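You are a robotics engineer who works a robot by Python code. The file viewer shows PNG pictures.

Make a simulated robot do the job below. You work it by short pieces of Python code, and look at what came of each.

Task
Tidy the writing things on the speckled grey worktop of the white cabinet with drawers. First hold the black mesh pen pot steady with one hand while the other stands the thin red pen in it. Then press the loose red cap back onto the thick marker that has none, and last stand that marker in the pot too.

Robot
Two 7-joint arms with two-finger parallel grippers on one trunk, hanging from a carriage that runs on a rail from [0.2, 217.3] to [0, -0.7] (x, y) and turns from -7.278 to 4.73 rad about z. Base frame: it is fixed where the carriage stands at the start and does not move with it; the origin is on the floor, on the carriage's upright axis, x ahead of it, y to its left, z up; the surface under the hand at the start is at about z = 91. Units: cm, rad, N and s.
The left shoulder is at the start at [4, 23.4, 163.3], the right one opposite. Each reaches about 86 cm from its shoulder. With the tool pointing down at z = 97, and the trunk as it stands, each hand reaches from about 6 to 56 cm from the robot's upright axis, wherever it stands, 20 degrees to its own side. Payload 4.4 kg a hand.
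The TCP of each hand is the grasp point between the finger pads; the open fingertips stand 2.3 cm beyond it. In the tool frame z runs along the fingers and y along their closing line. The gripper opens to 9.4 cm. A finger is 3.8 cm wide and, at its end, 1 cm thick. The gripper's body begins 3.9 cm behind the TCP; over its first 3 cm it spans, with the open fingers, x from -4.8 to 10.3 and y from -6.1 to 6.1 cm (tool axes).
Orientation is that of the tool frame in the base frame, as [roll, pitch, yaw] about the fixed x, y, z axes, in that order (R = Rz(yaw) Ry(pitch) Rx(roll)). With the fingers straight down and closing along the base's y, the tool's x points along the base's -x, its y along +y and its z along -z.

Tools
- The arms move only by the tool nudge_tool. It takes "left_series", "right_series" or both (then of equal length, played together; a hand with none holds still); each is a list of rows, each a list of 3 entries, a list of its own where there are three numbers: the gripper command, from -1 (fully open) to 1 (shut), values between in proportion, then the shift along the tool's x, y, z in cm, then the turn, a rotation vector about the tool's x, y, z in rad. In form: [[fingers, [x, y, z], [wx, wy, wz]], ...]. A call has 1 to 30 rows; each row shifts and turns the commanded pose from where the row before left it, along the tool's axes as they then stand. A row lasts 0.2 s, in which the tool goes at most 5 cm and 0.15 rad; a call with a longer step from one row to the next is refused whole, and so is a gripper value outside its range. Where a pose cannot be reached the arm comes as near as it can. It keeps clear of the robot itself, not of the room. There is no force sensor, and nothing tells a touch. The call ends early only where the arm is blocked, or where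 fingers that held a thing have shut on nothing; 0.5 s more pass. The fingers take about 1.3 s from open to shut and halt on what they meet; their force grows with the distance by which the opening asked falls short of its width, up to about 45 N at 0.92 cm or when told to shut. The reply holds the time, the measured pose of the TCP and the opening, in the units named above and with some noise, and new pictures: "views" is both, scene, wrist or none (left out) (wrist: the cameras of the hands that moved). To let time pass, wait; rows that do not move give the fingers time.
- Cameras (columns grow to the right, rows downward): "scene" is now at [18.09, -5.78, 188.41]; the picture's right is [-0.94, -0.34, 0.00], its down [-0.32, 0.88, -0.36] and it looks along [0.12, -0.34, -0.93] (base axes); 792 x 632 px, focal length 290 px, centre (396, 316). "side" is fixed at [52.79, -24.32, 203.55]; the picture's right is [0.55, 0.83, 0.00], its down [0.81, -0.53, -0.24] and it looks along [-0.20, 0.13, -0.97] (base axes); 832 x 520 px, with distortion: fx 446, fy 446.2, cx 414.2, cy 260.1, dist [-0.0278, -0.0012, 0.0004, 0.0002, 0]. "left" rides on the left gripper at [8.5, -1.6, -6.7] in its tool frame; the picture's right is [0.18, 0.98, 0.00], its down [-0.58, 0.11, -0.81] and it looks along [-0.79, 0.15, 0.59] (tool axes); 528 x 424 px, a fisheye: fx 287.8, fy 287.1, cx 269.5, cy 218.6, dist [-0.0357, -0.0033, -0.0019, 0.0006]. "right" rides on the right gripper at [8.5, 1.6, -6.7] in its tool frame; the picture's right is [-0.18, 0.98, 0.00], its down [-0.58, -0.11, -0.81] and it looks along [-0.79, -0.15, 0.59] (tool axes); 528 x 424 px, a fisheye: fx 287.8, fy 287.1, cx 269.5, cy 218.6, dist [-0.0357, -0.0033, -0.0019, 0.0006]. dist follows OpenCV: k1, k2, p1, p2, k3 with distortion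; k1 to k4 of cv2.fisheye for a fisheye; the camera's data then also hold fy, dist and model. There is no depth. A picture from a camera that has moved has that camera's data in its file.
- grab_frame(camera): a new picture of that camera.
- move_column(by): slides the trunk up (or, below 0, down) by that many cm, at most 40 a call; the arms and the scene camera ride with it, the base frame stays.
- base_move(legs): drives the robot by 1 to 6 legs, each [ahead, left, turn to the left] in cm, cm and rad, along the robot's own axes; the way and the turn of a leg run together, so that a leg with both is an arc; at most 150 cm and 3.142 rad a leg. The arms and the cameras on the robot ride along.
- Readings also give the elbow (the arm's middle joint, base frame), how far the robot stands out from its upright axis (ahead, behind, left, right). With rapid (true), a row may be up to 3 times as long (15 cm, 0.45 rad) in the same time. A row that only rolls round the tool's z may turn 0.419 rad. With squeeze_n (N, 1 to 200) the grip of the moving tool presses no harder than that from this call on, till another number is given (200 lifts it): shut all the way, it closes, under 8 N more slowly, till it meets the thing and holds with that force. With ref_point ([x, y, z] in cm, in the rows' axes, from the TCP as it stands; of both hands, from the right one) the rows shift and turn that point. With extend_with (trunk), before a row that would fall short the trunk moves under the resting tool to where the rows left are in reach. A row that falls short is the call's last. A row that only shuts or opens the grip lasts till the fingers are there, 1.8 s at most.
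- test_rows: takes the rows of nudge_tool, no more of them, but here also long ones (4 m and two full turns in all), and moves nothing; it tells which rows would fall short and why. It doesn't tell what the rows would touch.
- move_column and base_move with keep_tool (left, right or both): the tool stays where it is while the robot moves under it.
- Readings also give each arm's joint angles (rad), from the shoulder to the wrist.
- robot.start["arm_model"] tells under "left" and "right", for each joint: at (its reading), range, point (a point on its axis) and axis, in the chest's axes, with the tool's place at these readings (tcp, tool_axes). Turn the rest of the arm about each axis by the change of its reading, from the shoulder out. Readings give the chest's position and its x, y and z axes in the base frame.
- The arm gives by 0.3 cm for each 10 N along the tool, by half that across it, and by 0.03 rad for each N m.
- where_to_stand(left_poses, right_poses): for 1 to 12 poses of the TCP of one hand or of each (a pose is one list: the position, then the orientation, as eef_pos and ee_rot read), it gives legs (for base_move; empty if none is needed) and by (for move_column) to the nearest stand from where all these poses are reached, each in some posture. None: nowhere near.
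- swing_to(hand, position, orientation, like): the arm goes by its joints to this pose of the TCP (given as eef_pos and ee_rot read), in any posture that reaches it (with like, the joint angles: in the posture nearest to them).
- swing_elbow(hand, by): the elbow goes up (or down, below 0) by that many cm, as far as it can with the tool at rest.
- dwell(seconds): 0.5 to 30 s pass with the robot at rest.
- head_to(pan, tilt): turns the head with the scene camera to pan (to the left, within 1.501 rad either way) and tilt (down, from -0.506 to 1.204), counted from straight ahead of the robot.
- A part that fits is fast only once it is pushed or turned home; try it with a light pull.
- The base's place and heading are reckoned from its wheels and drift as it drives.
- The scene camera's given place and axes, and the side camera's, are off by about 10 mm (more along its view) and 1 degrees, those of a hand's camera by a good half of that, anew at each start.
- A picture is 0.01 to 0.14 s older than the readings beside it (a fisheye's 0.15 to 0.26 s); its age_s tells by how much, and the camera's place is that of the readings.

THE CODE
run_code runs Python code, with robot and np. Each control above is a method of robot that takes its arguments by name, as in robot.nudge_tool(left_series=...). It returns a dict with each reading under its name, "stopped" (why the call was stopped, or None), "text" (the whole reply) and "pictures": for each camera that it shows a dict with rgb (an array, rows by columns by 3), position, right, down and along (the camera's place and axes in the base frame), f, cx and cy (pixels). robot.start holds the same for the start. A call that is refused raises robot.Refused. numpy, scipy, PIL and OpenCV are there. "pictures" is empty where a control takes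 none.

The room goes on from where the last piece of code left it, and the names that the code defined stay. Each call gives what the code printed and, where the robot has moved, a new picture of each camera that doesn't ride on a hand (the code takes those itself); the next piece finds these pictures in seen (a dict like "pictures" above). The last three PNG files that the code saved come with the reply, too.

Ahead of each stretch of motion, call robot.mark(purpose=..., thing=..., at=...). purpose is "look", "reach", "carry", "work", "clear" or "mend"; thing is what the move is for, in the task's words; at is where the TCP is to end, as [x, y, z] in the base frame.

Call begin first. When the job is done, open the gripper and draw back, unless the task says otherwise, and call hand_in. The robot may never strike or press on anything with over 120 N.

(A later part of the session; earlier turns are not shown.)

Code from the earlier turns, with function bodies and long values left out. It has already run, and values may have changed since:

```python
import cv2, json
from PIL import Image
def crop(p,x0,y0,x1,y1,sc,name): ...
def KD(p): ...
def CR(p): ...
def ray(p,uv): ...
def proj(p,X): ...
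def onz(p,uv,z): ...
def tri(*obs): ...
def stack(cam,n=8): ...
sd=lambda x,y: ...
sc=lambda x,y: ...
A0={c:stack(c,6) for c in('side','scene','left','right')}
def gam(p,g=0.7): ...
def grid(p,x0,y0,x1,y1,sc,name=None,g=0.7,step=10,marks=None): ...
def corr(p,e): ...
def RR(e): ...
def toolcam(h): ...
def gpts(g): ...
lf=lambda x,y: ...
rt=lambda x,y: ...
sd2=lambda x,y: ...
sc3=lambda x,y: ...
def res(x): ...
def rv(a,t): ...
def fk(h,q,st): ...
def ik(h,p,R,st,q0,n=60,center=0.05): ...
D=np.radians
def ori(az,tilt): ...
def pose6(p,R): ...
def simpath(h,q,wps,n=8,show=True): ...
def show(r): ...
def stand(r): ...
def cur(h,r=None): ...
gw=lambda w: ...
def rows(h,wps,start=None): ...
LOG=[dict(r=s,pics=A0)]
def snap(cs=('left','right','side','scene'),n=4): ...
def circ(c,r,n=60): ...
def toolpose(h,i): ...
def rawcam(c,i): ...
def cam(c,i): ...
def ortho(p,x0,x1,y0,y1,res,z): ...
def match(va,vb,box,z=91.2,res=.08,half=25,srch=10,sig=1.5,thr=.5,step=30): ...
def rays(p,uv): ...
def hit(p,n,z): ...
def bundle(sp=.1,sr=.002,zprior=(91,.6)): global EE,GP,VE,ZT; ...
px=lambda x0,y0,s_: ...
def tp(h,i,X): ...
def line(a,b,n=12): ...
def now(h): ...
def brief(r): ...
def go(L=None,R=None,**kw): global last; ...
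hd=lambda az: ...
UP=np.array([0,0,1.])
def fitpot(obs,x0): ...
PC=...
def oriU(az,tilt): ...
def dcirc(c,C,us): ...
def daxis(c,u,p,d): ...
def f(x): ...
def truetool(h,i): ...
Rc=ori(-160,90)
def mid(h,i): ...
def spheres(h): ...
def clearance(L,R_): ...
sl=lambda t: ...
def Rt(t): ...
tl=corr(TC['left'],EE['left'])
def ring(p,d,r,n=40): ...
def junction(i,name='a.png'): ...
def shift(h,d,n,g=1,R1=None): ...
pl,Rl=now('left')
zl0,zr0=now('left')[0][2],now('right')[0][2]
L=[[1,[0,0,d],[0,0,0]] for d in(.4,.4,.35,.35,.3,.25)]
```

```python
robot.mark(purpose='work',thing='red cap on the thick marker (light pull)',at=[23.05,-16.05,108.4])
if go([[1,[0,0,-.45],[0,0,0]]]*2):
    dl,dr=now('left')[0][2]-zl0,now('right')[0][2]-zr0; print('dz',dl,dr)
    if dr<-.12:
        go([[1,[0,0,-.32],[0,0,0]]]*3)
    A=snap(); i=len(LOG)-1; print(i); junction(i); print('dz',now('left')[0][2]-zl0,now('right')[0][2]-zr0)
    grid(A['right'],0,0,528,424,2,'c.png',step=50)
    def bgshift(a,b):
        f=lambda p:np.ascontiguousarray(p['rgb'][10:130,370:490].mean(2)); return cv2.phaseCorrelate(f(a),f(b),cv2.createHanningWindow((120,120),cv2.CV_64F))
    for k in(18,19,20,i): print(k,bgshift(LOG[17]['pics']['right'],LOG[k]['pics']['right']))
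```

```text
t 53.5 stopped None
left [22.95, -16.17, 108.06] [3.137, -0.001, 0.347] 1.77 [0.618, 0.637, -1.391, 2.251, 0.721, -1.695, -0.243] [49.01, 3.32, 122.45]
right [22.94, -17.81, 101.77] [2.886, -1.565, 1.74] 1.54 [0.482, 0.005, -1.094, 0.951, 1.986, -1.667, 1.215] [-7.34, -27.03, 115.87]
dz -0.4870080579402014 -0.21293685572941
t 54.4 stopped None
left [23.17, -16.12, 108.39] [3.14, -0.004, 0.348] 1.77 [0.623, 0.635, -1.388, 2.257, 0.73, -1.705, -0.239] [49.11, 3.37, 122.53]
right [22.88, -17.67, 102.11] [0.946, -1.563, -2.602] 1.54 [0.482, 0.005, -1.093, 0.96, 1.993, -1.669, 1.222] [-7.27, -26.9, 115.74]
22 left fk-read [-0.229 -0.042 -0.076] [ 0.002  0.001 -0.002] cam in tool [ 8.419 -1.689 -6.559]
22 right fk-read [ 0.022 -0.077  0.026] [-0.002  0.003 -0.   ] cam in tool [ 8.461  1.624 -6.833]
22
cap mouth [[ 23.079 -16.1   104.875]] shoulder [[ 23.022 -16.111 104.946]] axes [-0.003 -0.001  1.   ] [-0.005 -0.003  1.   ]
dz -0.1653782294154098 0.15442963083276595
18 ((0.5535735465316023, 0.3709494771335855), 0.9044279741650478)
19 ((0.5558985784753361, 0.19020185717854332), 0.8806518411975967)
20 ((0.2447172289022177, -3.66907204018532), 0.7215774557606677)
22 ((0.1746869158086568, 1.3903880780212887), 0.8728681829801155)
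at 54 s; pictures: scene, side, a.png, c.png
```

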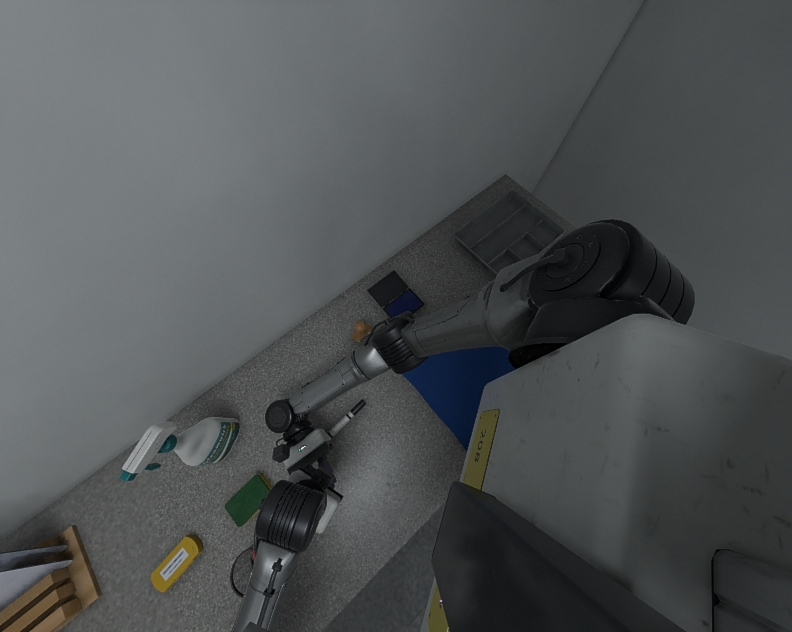

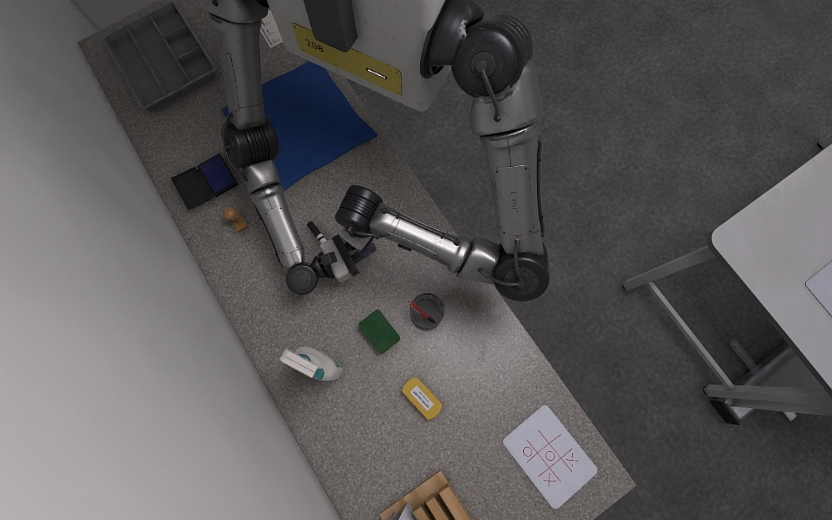

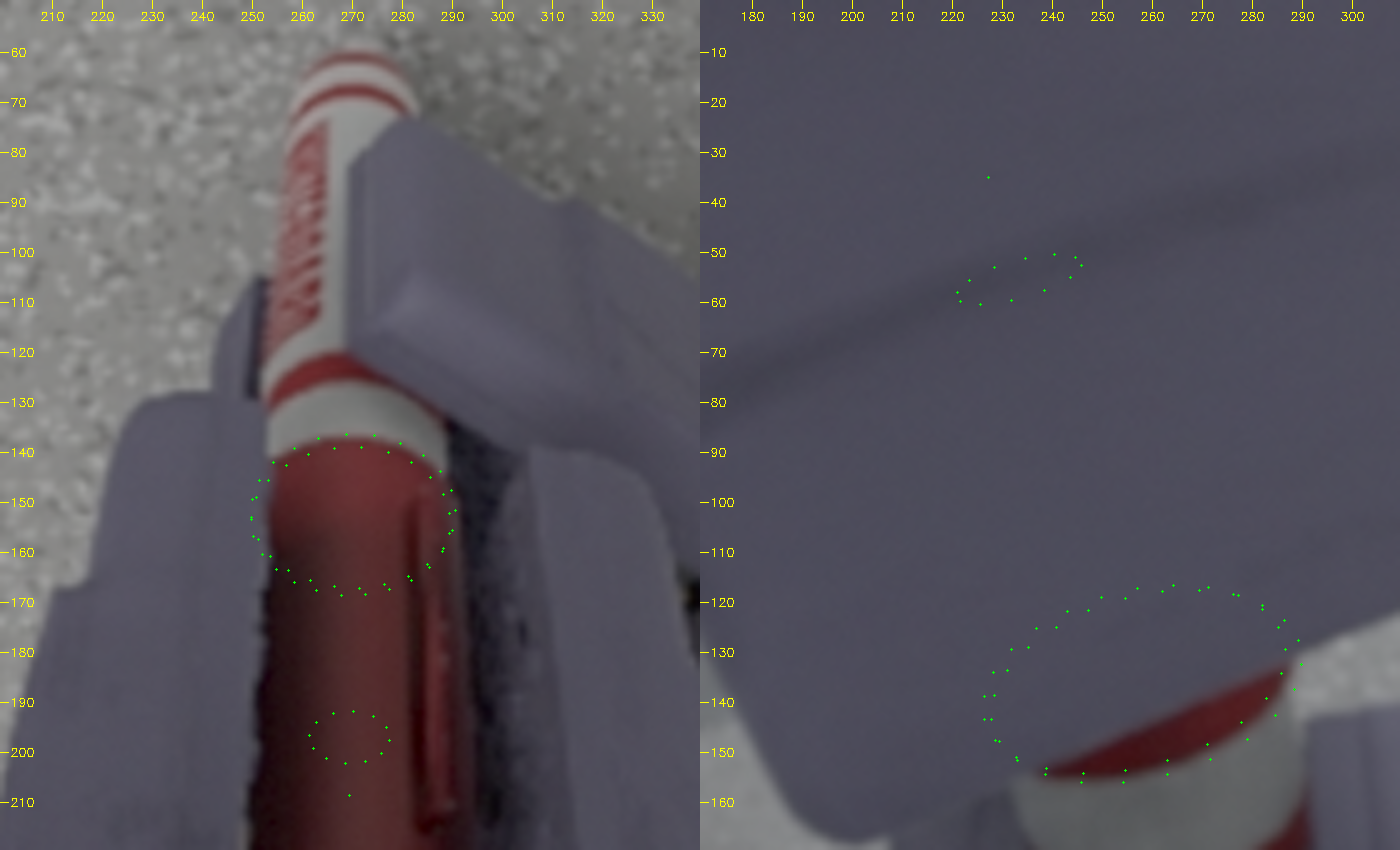

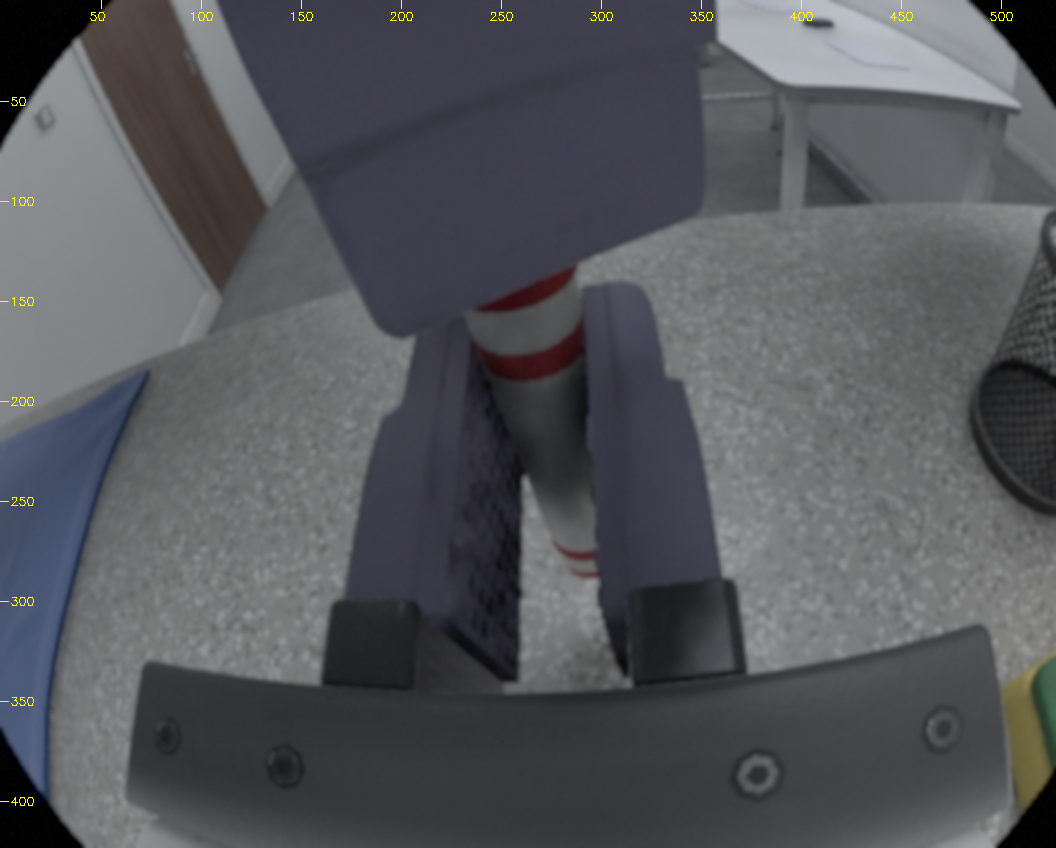

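```python
a=px(370,250,7); cs=cam('side',0); c12=cam('right',12)
e1=tri((cs,a(268,358)),(c12,(225.3,236.5))); e2=tri((cs,a(411,478)),(c12,(270.8,94.5))); print(e1,e2)
d=(e2[0]-e1[0]); print(np.linalg.norm(d)); d/=np.linalg.norm(d); ptip=e1[0]+14.2*d; print('tip',ptip)
grid(A['side'],400,285,455,340,14,'a.png',marks=proj(cs,np.vstack([circ(PC+100.66*UP,4.03),line(e1[0],ptip)])))
print('butt',onz(tl,(270.7,60),12.6),onz(tl,(270.7,60),12.3))
Rf=rv(hd(106+90),D(9))@Rc; print(-Rf[:,2]); BUTT=np.array([0,0,12.6])
fb=PC+1.05*hd(106)+(ZT+.8)*UP; fin=fb-Rf@BUTT
hov=PC+1.7*hd(106)+103.3*UP-Rc@BUTT; print(fin,hov)
ax=line(fb,fin,60); pe=line(e1[0],ptip,60); print('pen gap',np.linalg.norm(ax[:,None]-pe[None],axis=2).min()-1.36)
pl,Rl=now('left'); pr,Rr=now('right')
wl=[(2,pl+[.1,.3,.8],Rl,1),(7,(31,-13,114),Rc,1),(12,hov,Rc,1)]
print(robot.test_rows(left_series=rows('left',wl+[(22,fin,Rf,1)],(pl,Rl)),right_series=rows('right',[(3,pr-4*Rr[:,2],Rr,0),(8,pr-5*Rr[:,2]+[-3,0,3],Rr,0),(22,pr-5*Rr[:,2]+[-3,0,3],Rr,0)],(pr,Rr)))['text'])
```

```text
(array([ 40.03 , -16.313, 103.055]), [0.05, 0.05]) (array([ 45.227, -13.921,  95.154]), [0.04, 0.04])
9.754993084830959
tip [ 47.595 -12.831  91.553]
butt [ 0.706 -0.139 12.6  ] [ 0.822 -0.162 12.3  ]
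[-0.043  0.15   0.988]
[ 43.115 -10.613 104.189] [ 43.479 -11.883 115.9  ]
pen gap 1.1872074945995956
left max step 3.3 0.016
right max step 1.73 0.0
every row is in reach
at 54 s; pictures: scene, side, a.png
```

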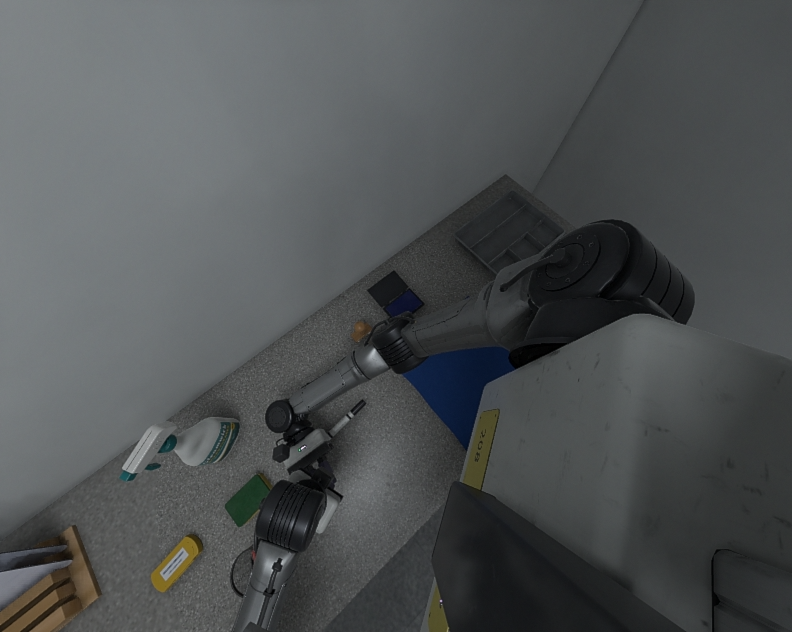

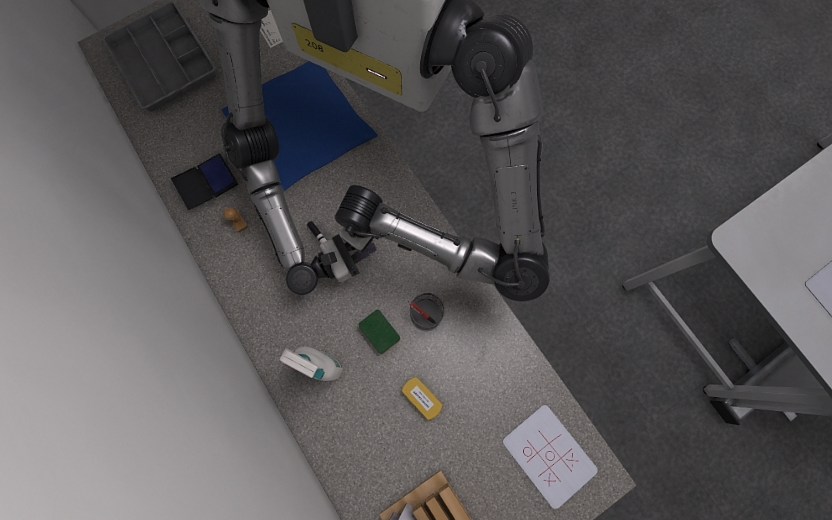

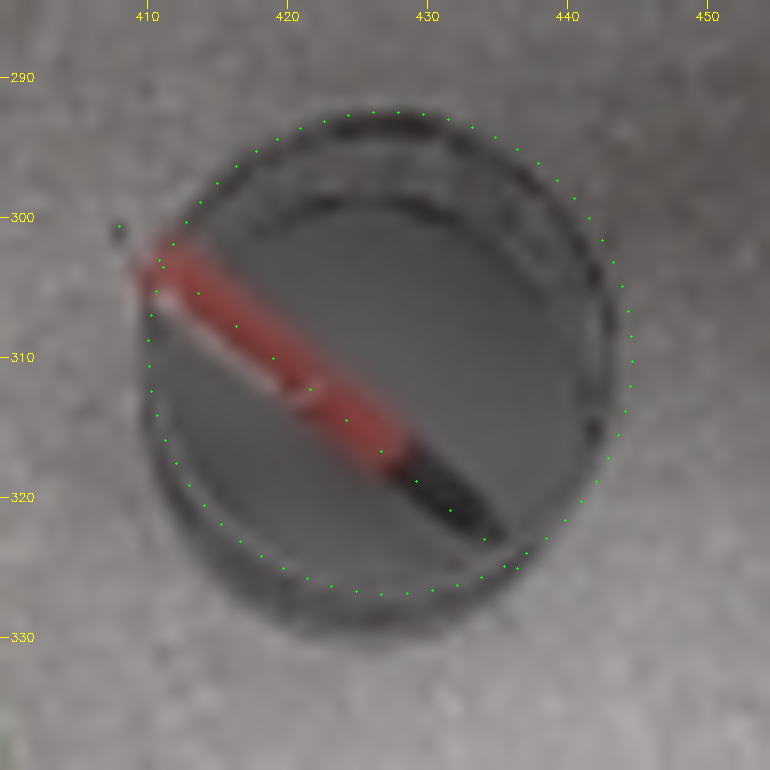

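```python
PC=np.array([43.92,-13.58,0]); hov=PC+1.7*hd(106)+103.5*UP-Rc@BUTT
bk=pr-5*Rr[:,2]+[-4,0,4]
robot.mark(purpose='clear',thing='thick marker',at=bk.tolist())
go(None,[[gw(5.5),[0,0,0],[0,0,0]]])
pl,Rl=now('left'); pr,Rr=now('right')
L=rows('left',[(2,pl+[.1,.4,1],Rl,1),(7,(31,-13,114.3),Rc,1),(11,hov+[-2,0,0],Rc,1),(13,hov,Rc,1)],(pl,Rl))
R_=rows('right',[(3,pr-4*Rr[:,2],Rr,gw(5.5)),(9,bk,Rr,-1),(13,bk,Rr,-1)],(pr,Rr))
robot.mark(purpose='carry',thing='capped thick marker',at=fin.tolist())
if go(L,R_):
    A=snap(); i=len(LOG)-1; print(i,now('left')[0],hov)
    mk=np.vstack([circ(PC+100.66*UP,4.03),circ(PC+ZT*UP,4.03),line(e1[0],ptip),tp('left',i,ring(BUTT,UP,.8,20))])
    grid(A['left'],0,0,528,424,2,'b.png',step=50,marks=proj(cam('left',i),mk))
    grid(A['right'],0,0,528,424,2,'c.png',step=50,marks=proj(cam('right',i),mk))
    grid(A['scene'],180,500,330,632,6,'a.png')
```

```text
t 55.3 stopped None
left [22.99, -16.14, 108.36] [-3.141, -0.005, 0.348] 1.77 [0.625, 0.635, -1.386, 2.257, 0.733, -1.707, -0.239] [49.13, 3.62, 122.54]
right [22.97, -17.69, 101.91] [0.871, -1.566, -2.529] 5.56 [0.48, 0.005, -1.093, 0.955, 1.991, -1.67, 1.216] [-7.26, -26.88, 115.76]
left max step 3.11 0.001
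right max step 1.72 0.0
t 58.4 stopped None
left [43.44, -11.96, 116.14] [-3.141, -0.005, 0.348] 1.77 [0.724, 1.206, -1.152, 2.293, 1.105, -1.473, -0.679] [57.95, 16.93, 137.12]
right [18.42, -22.71, 106.12] [0.919, -1.566, -2.577] 9.43 [0.497, 0.183, -1.059, 1.199, 2.077, -1.695, 1.337] [-12.99, -30.49, 116.26]
24 left fk-read [0.058 0.048 0.002] [-0.     0.001 -0.001] cam in tool [ 8.538 -1.6   -6.766]
24 right fk-read [0.04  0.085 0.044] [ 0.    -0.    -0.002] cam in tool [ 8.484  1.519 -6.641]
24 [ 43.478 -11.927 116.142] [ 43.451 -11.946 116.1  ]
at 58 s; pictures: scene, side, b.png, c.png, a.png
```

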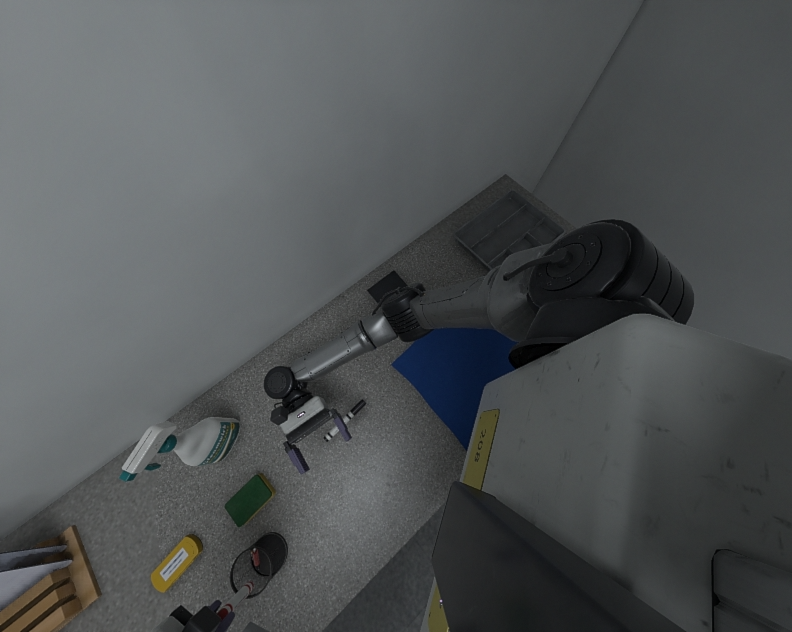

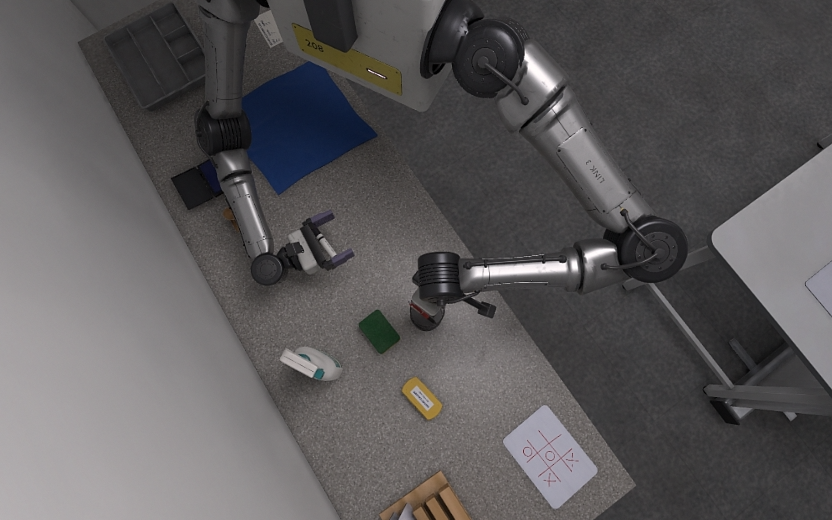

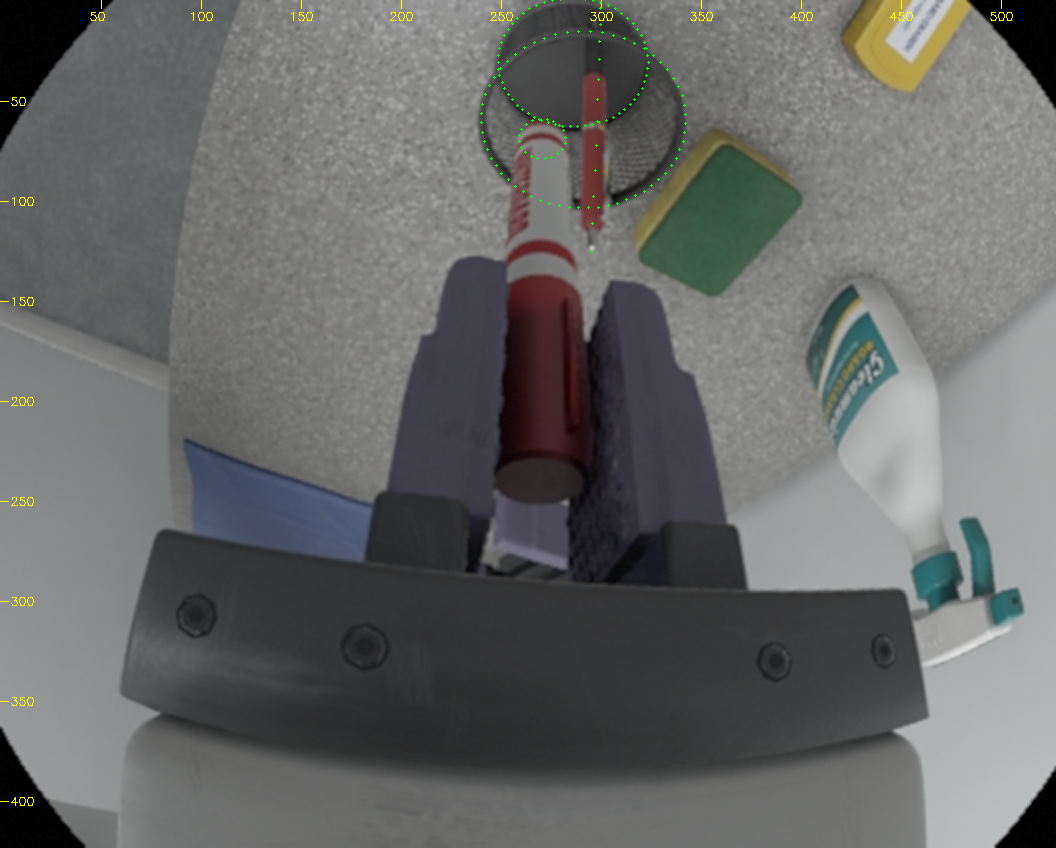

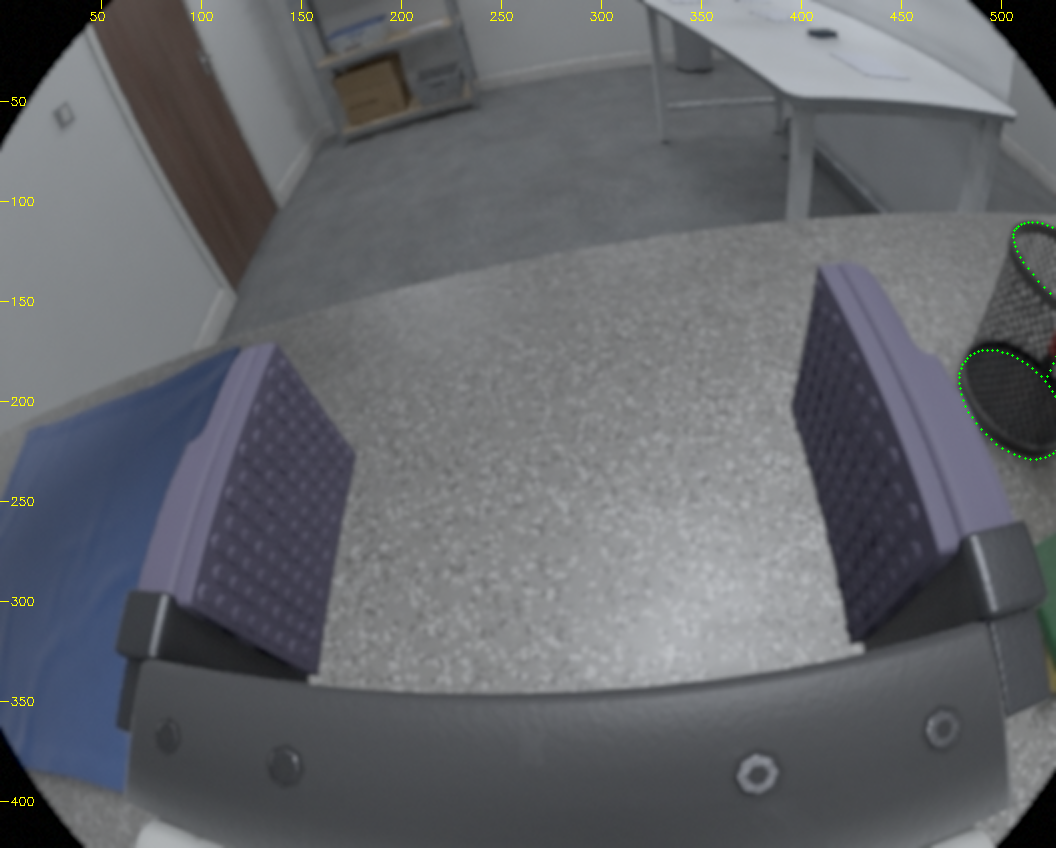

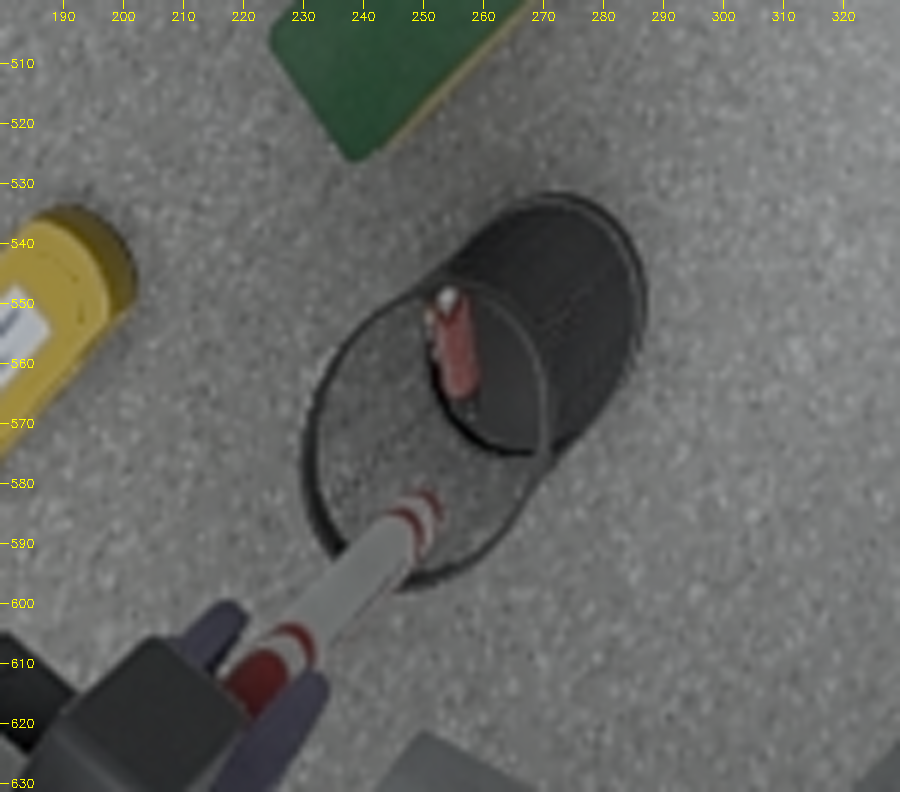

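```python
Rf=rv(hd(196),D(8.5))@Rc; Rh=rv(hd(196),D(5))@Rc
fin=PC+1.1*hd(106)+(ZT+.6)*UP-Rf@BUTT; m1=PC+1.5*hd(106)+96*UP-Rh@BUTT
L=rows('left',[(5,m1,Rh,1),(10,fin,Rf,1)],now('left'))
robot.mark(purpose='carry',thing='capped thick marker',at=fin.tolist())
if go(L):
    A=snap(); i=len(LOG)-1; print(i,now('left')[0],fin,tp('left',i,BUTT))
    mk=np.vstack([circ(PC+100.66*UP,4.03),circ(PC+ZT*UP,4.03),line(e1[0],ptip),tp('left',i,ring(BUTT,UP,.8,20))])
    grid(A['left'],0,0,528,424,2,'b.png',step=50,marks=proj(cam('left',i),mk))
    grid(A['right'],440,90,528,250,6,'c.png',step=20,g=.55)
    grid(A['scene'],180,500,330,632,6,'a.png')
```

```text
left max step 1.79 0.018
t 60.7 stopped None
left [43.12, -10.67, 103.91] [2.998, 0.016, 0.348] 1.77 [0.489, 1.15, -1.25, 2.129, 0.724, -1.131, -0.644] [55.43, 18.68, 132.58]
right [18.41, -22.71, 106.12] [0.96, -1.565, -2.618] 9.43 [0.496, 0.185, -1.059, 1.201, 2.077, -1.695, 1.337] [-12.99, -30.49, 116.26]
25 left fk-read [-0.019 -0.051  0.03 ] [-0.    -0.     0.001] cam in tool [ 8.439 -1.504 -6.821]
25 right fk-read [-0.026  0.081  0.022] [-0.     0.001 -0.002] cam in tool [ 8.485  1.526 -6.628]
25 [ 43.115 -10.709 103.944] [ 43.103 -10.732 104.006] [[ 43.537 -12.479  91.476]]
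at 61 s; pictures: scene, side, b.png, c.png, a.png
```

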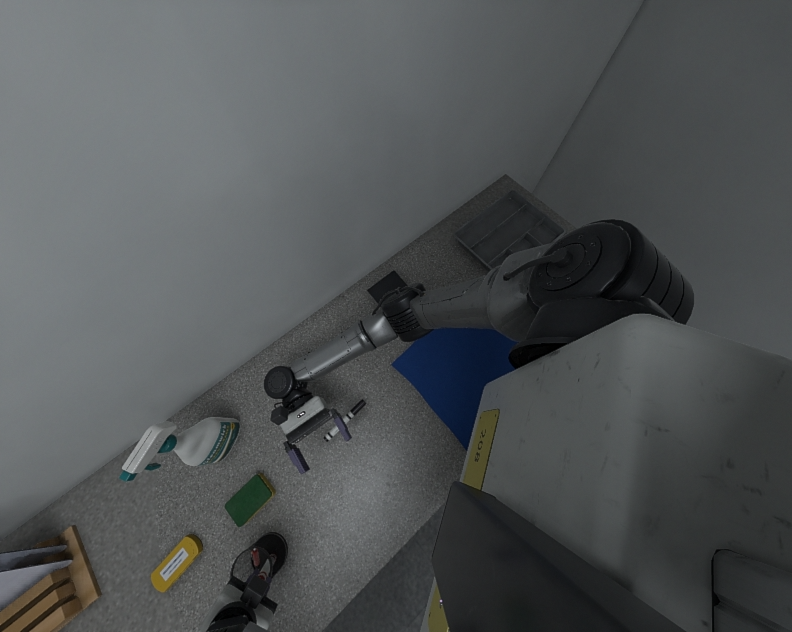

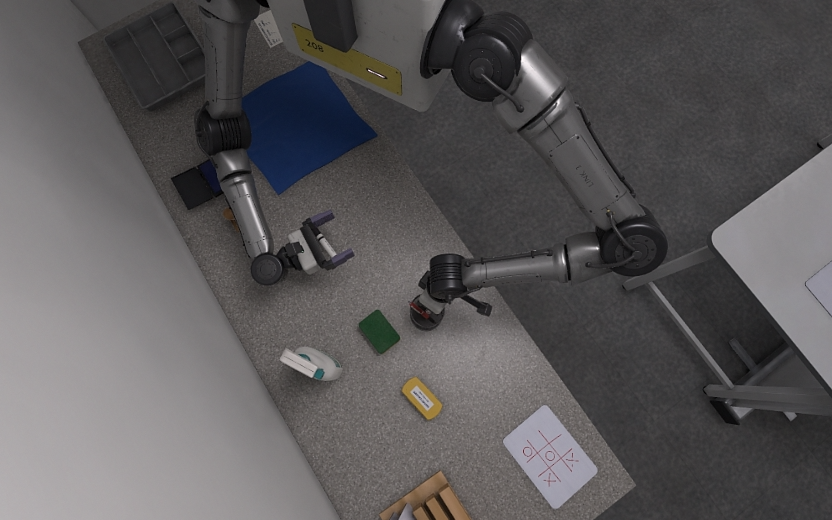

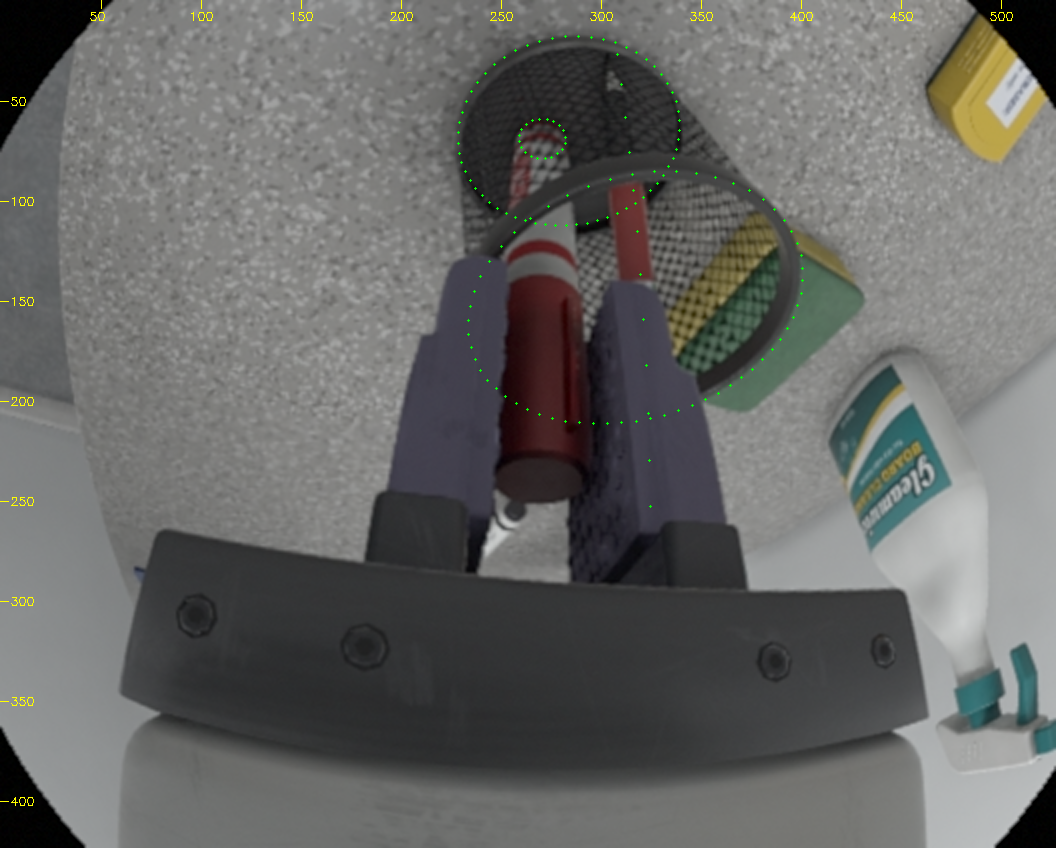

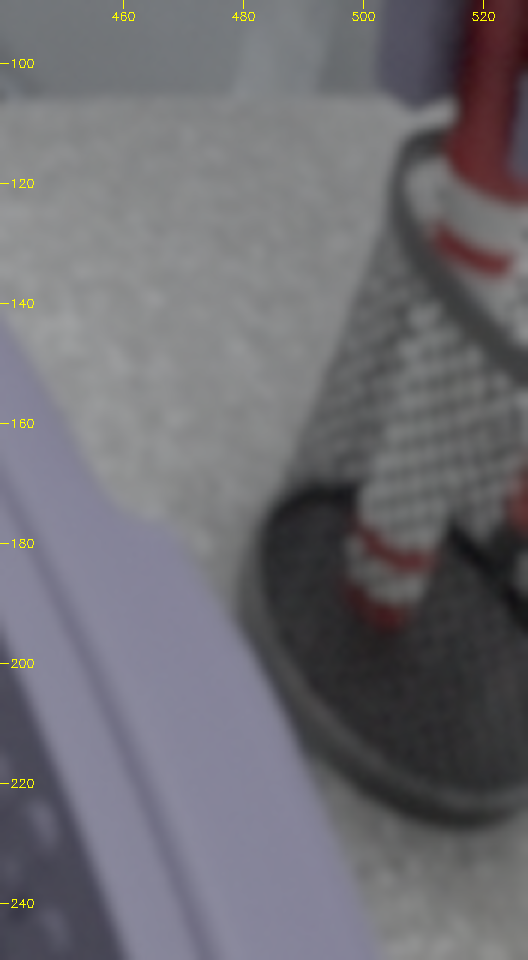

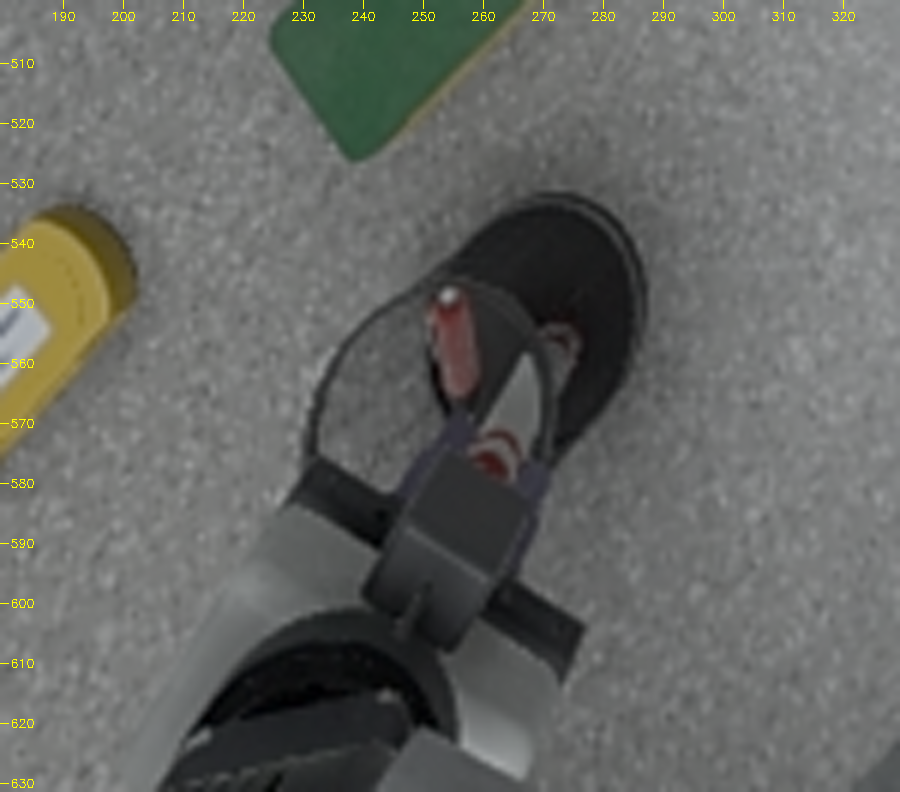

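```python
pl,Rl=now('left'); end=np.array([50,-7,118.])
L=[[gw(4.2),[0,0,0],[0,0,0]]]+rows('left',[(4,pl-5*Rl[:,2],Rl,gw(4.2)),(9,end,Rf,-1)],(pl,Rl))
robot.mark(purpose='clear',thing='capped thick marker',at=end.tolist())
if go(L):
    A=snap(); i=len(LOG)-1
    grid(A['left'],0,0,528,424,2,'b.png',step=50)
    a=grid(A['side'],395,280,460,345,10); b=grid(A['scene'],225,525,290,590+20,10)[:650+200]; c=grid(A['right'],460,80,528,250,5,step=20,g=.55)
    o=np.zeros((850,1640,3),np.uint8); o[:650,:650]=a;o[:,650:1300]=b;o[:,1300:]=c; Image.fromarray(o).save('a.png')
    Image.fromarray(np.hstack([grid(A0['side'],90,0,650,520,1,step=100),grid(A['side'],90,0,650,520,1,step=100)])).resize((1680,780)).save('c.png')
```

```text
left max step 3.1 0.002
t 63.6 stopped None
left [49.91, -7.07, 117.84] [2.992, 0.014, 0.348] 9.37 [0.621, 1.508, -1.1, 2.313, 1.105, -1.14, -0.841] [56.95, 25.18, 144.81]
right [18.39, -22.71, 106.11] [0.932, -1.565, -2.592] 9.43 [0.496, 0.185, -1.059, 1.201, 2.077, -1.695, 1.337] [-12.99, -30.49, 116.26]
26 left fk-read [ 0.005  0.067 -0.019] [0.001 0.001 0.001] cam in tool [ 8.593 -1.63  -6.739]
26 right fk-read [-0.018  0.079  0.022] [-0.     0.001  0.   ] cam in tool [ 8.486  1.539 -6.634]
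at 64 s; pictures: scene, side, b.png, a.png, c.png
```

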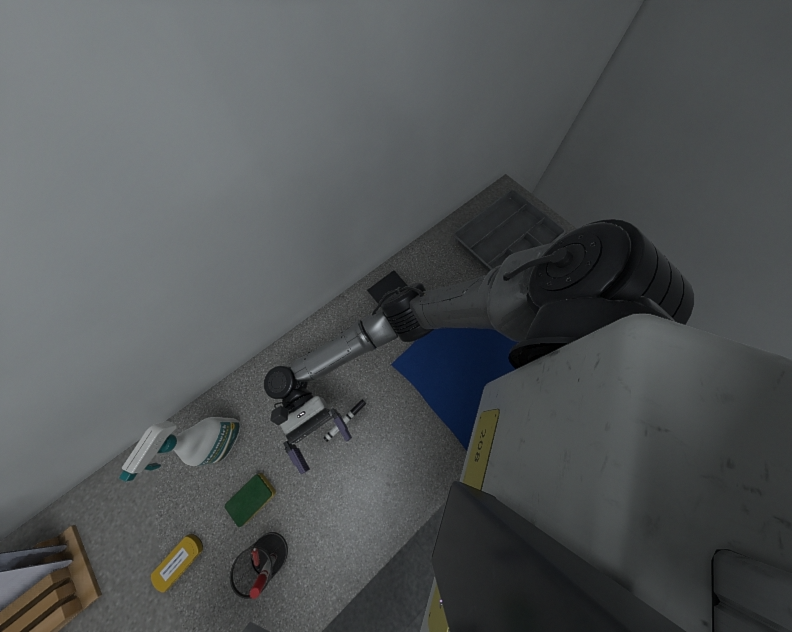

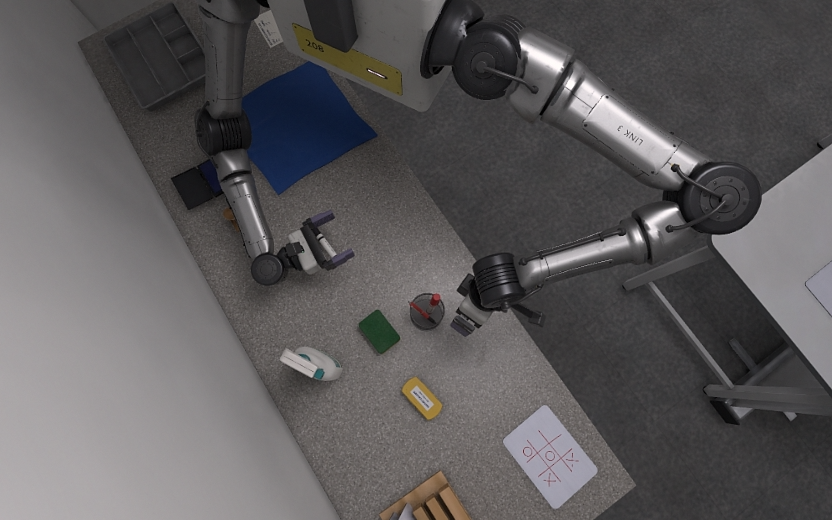

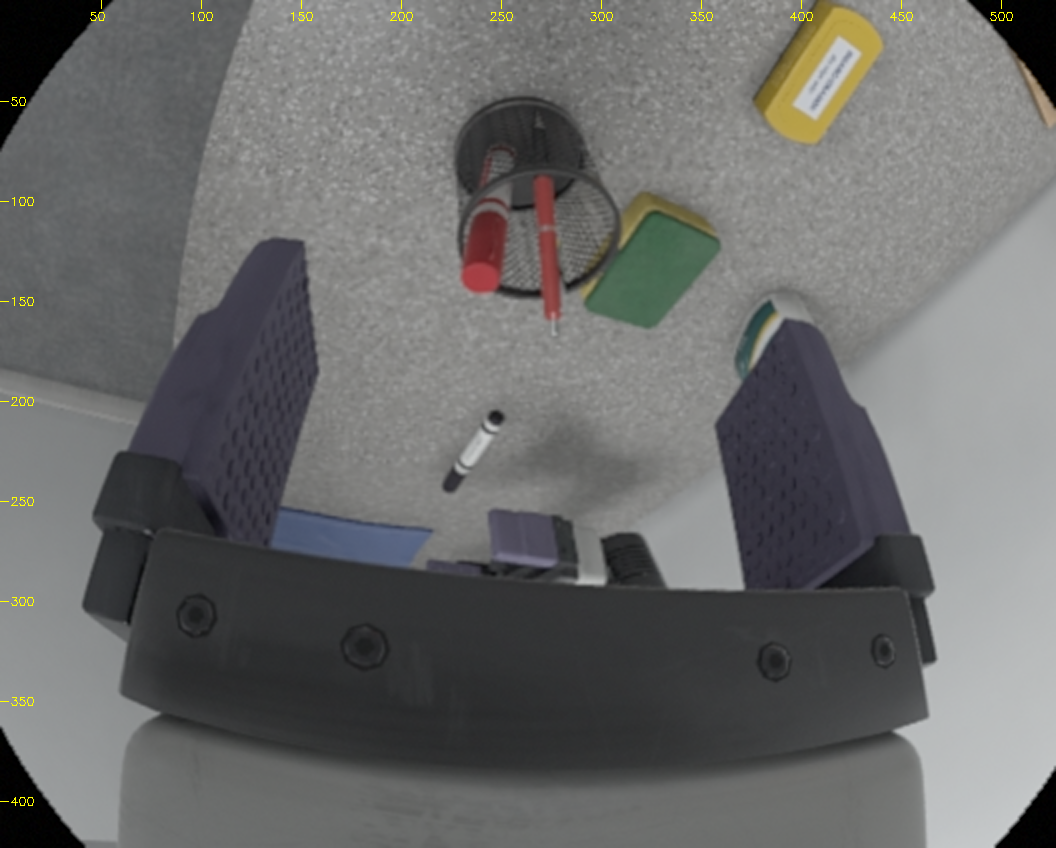

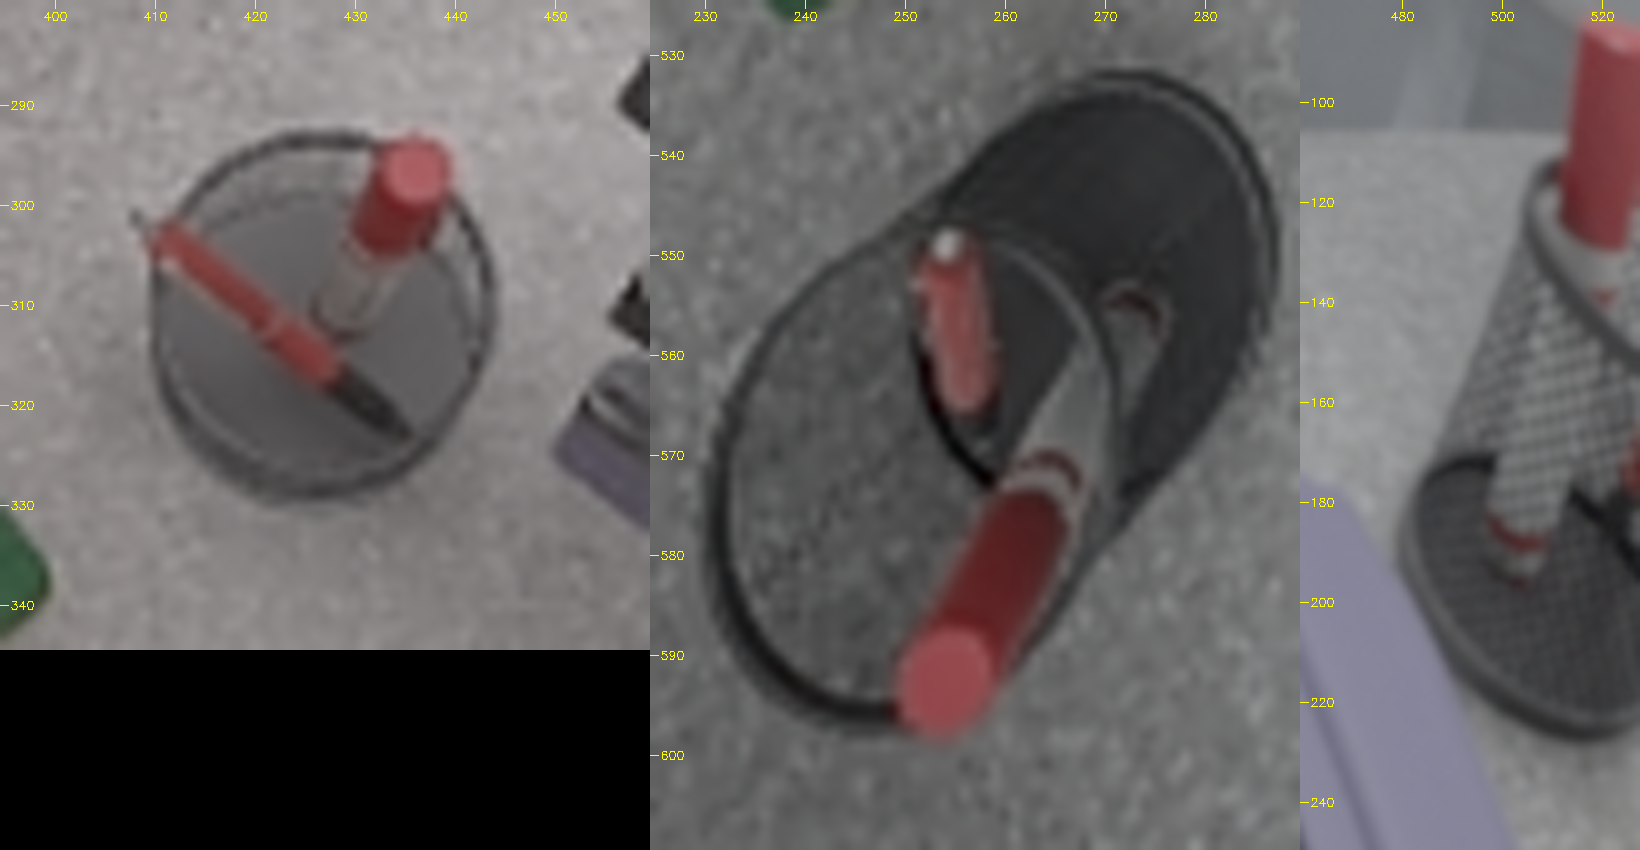

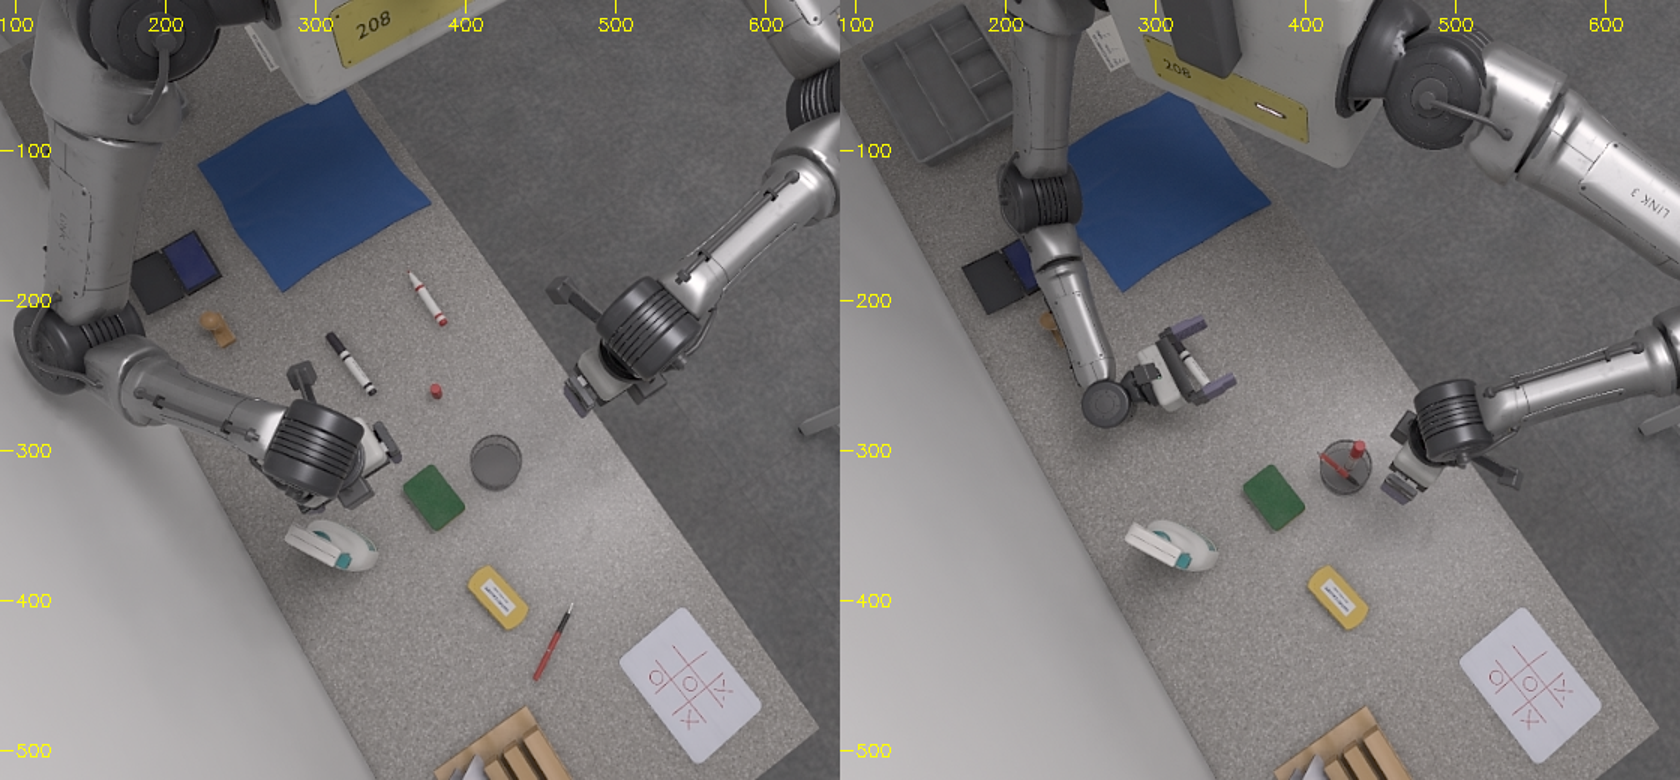

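Request:
hand_in()

```text
Handed in.
```

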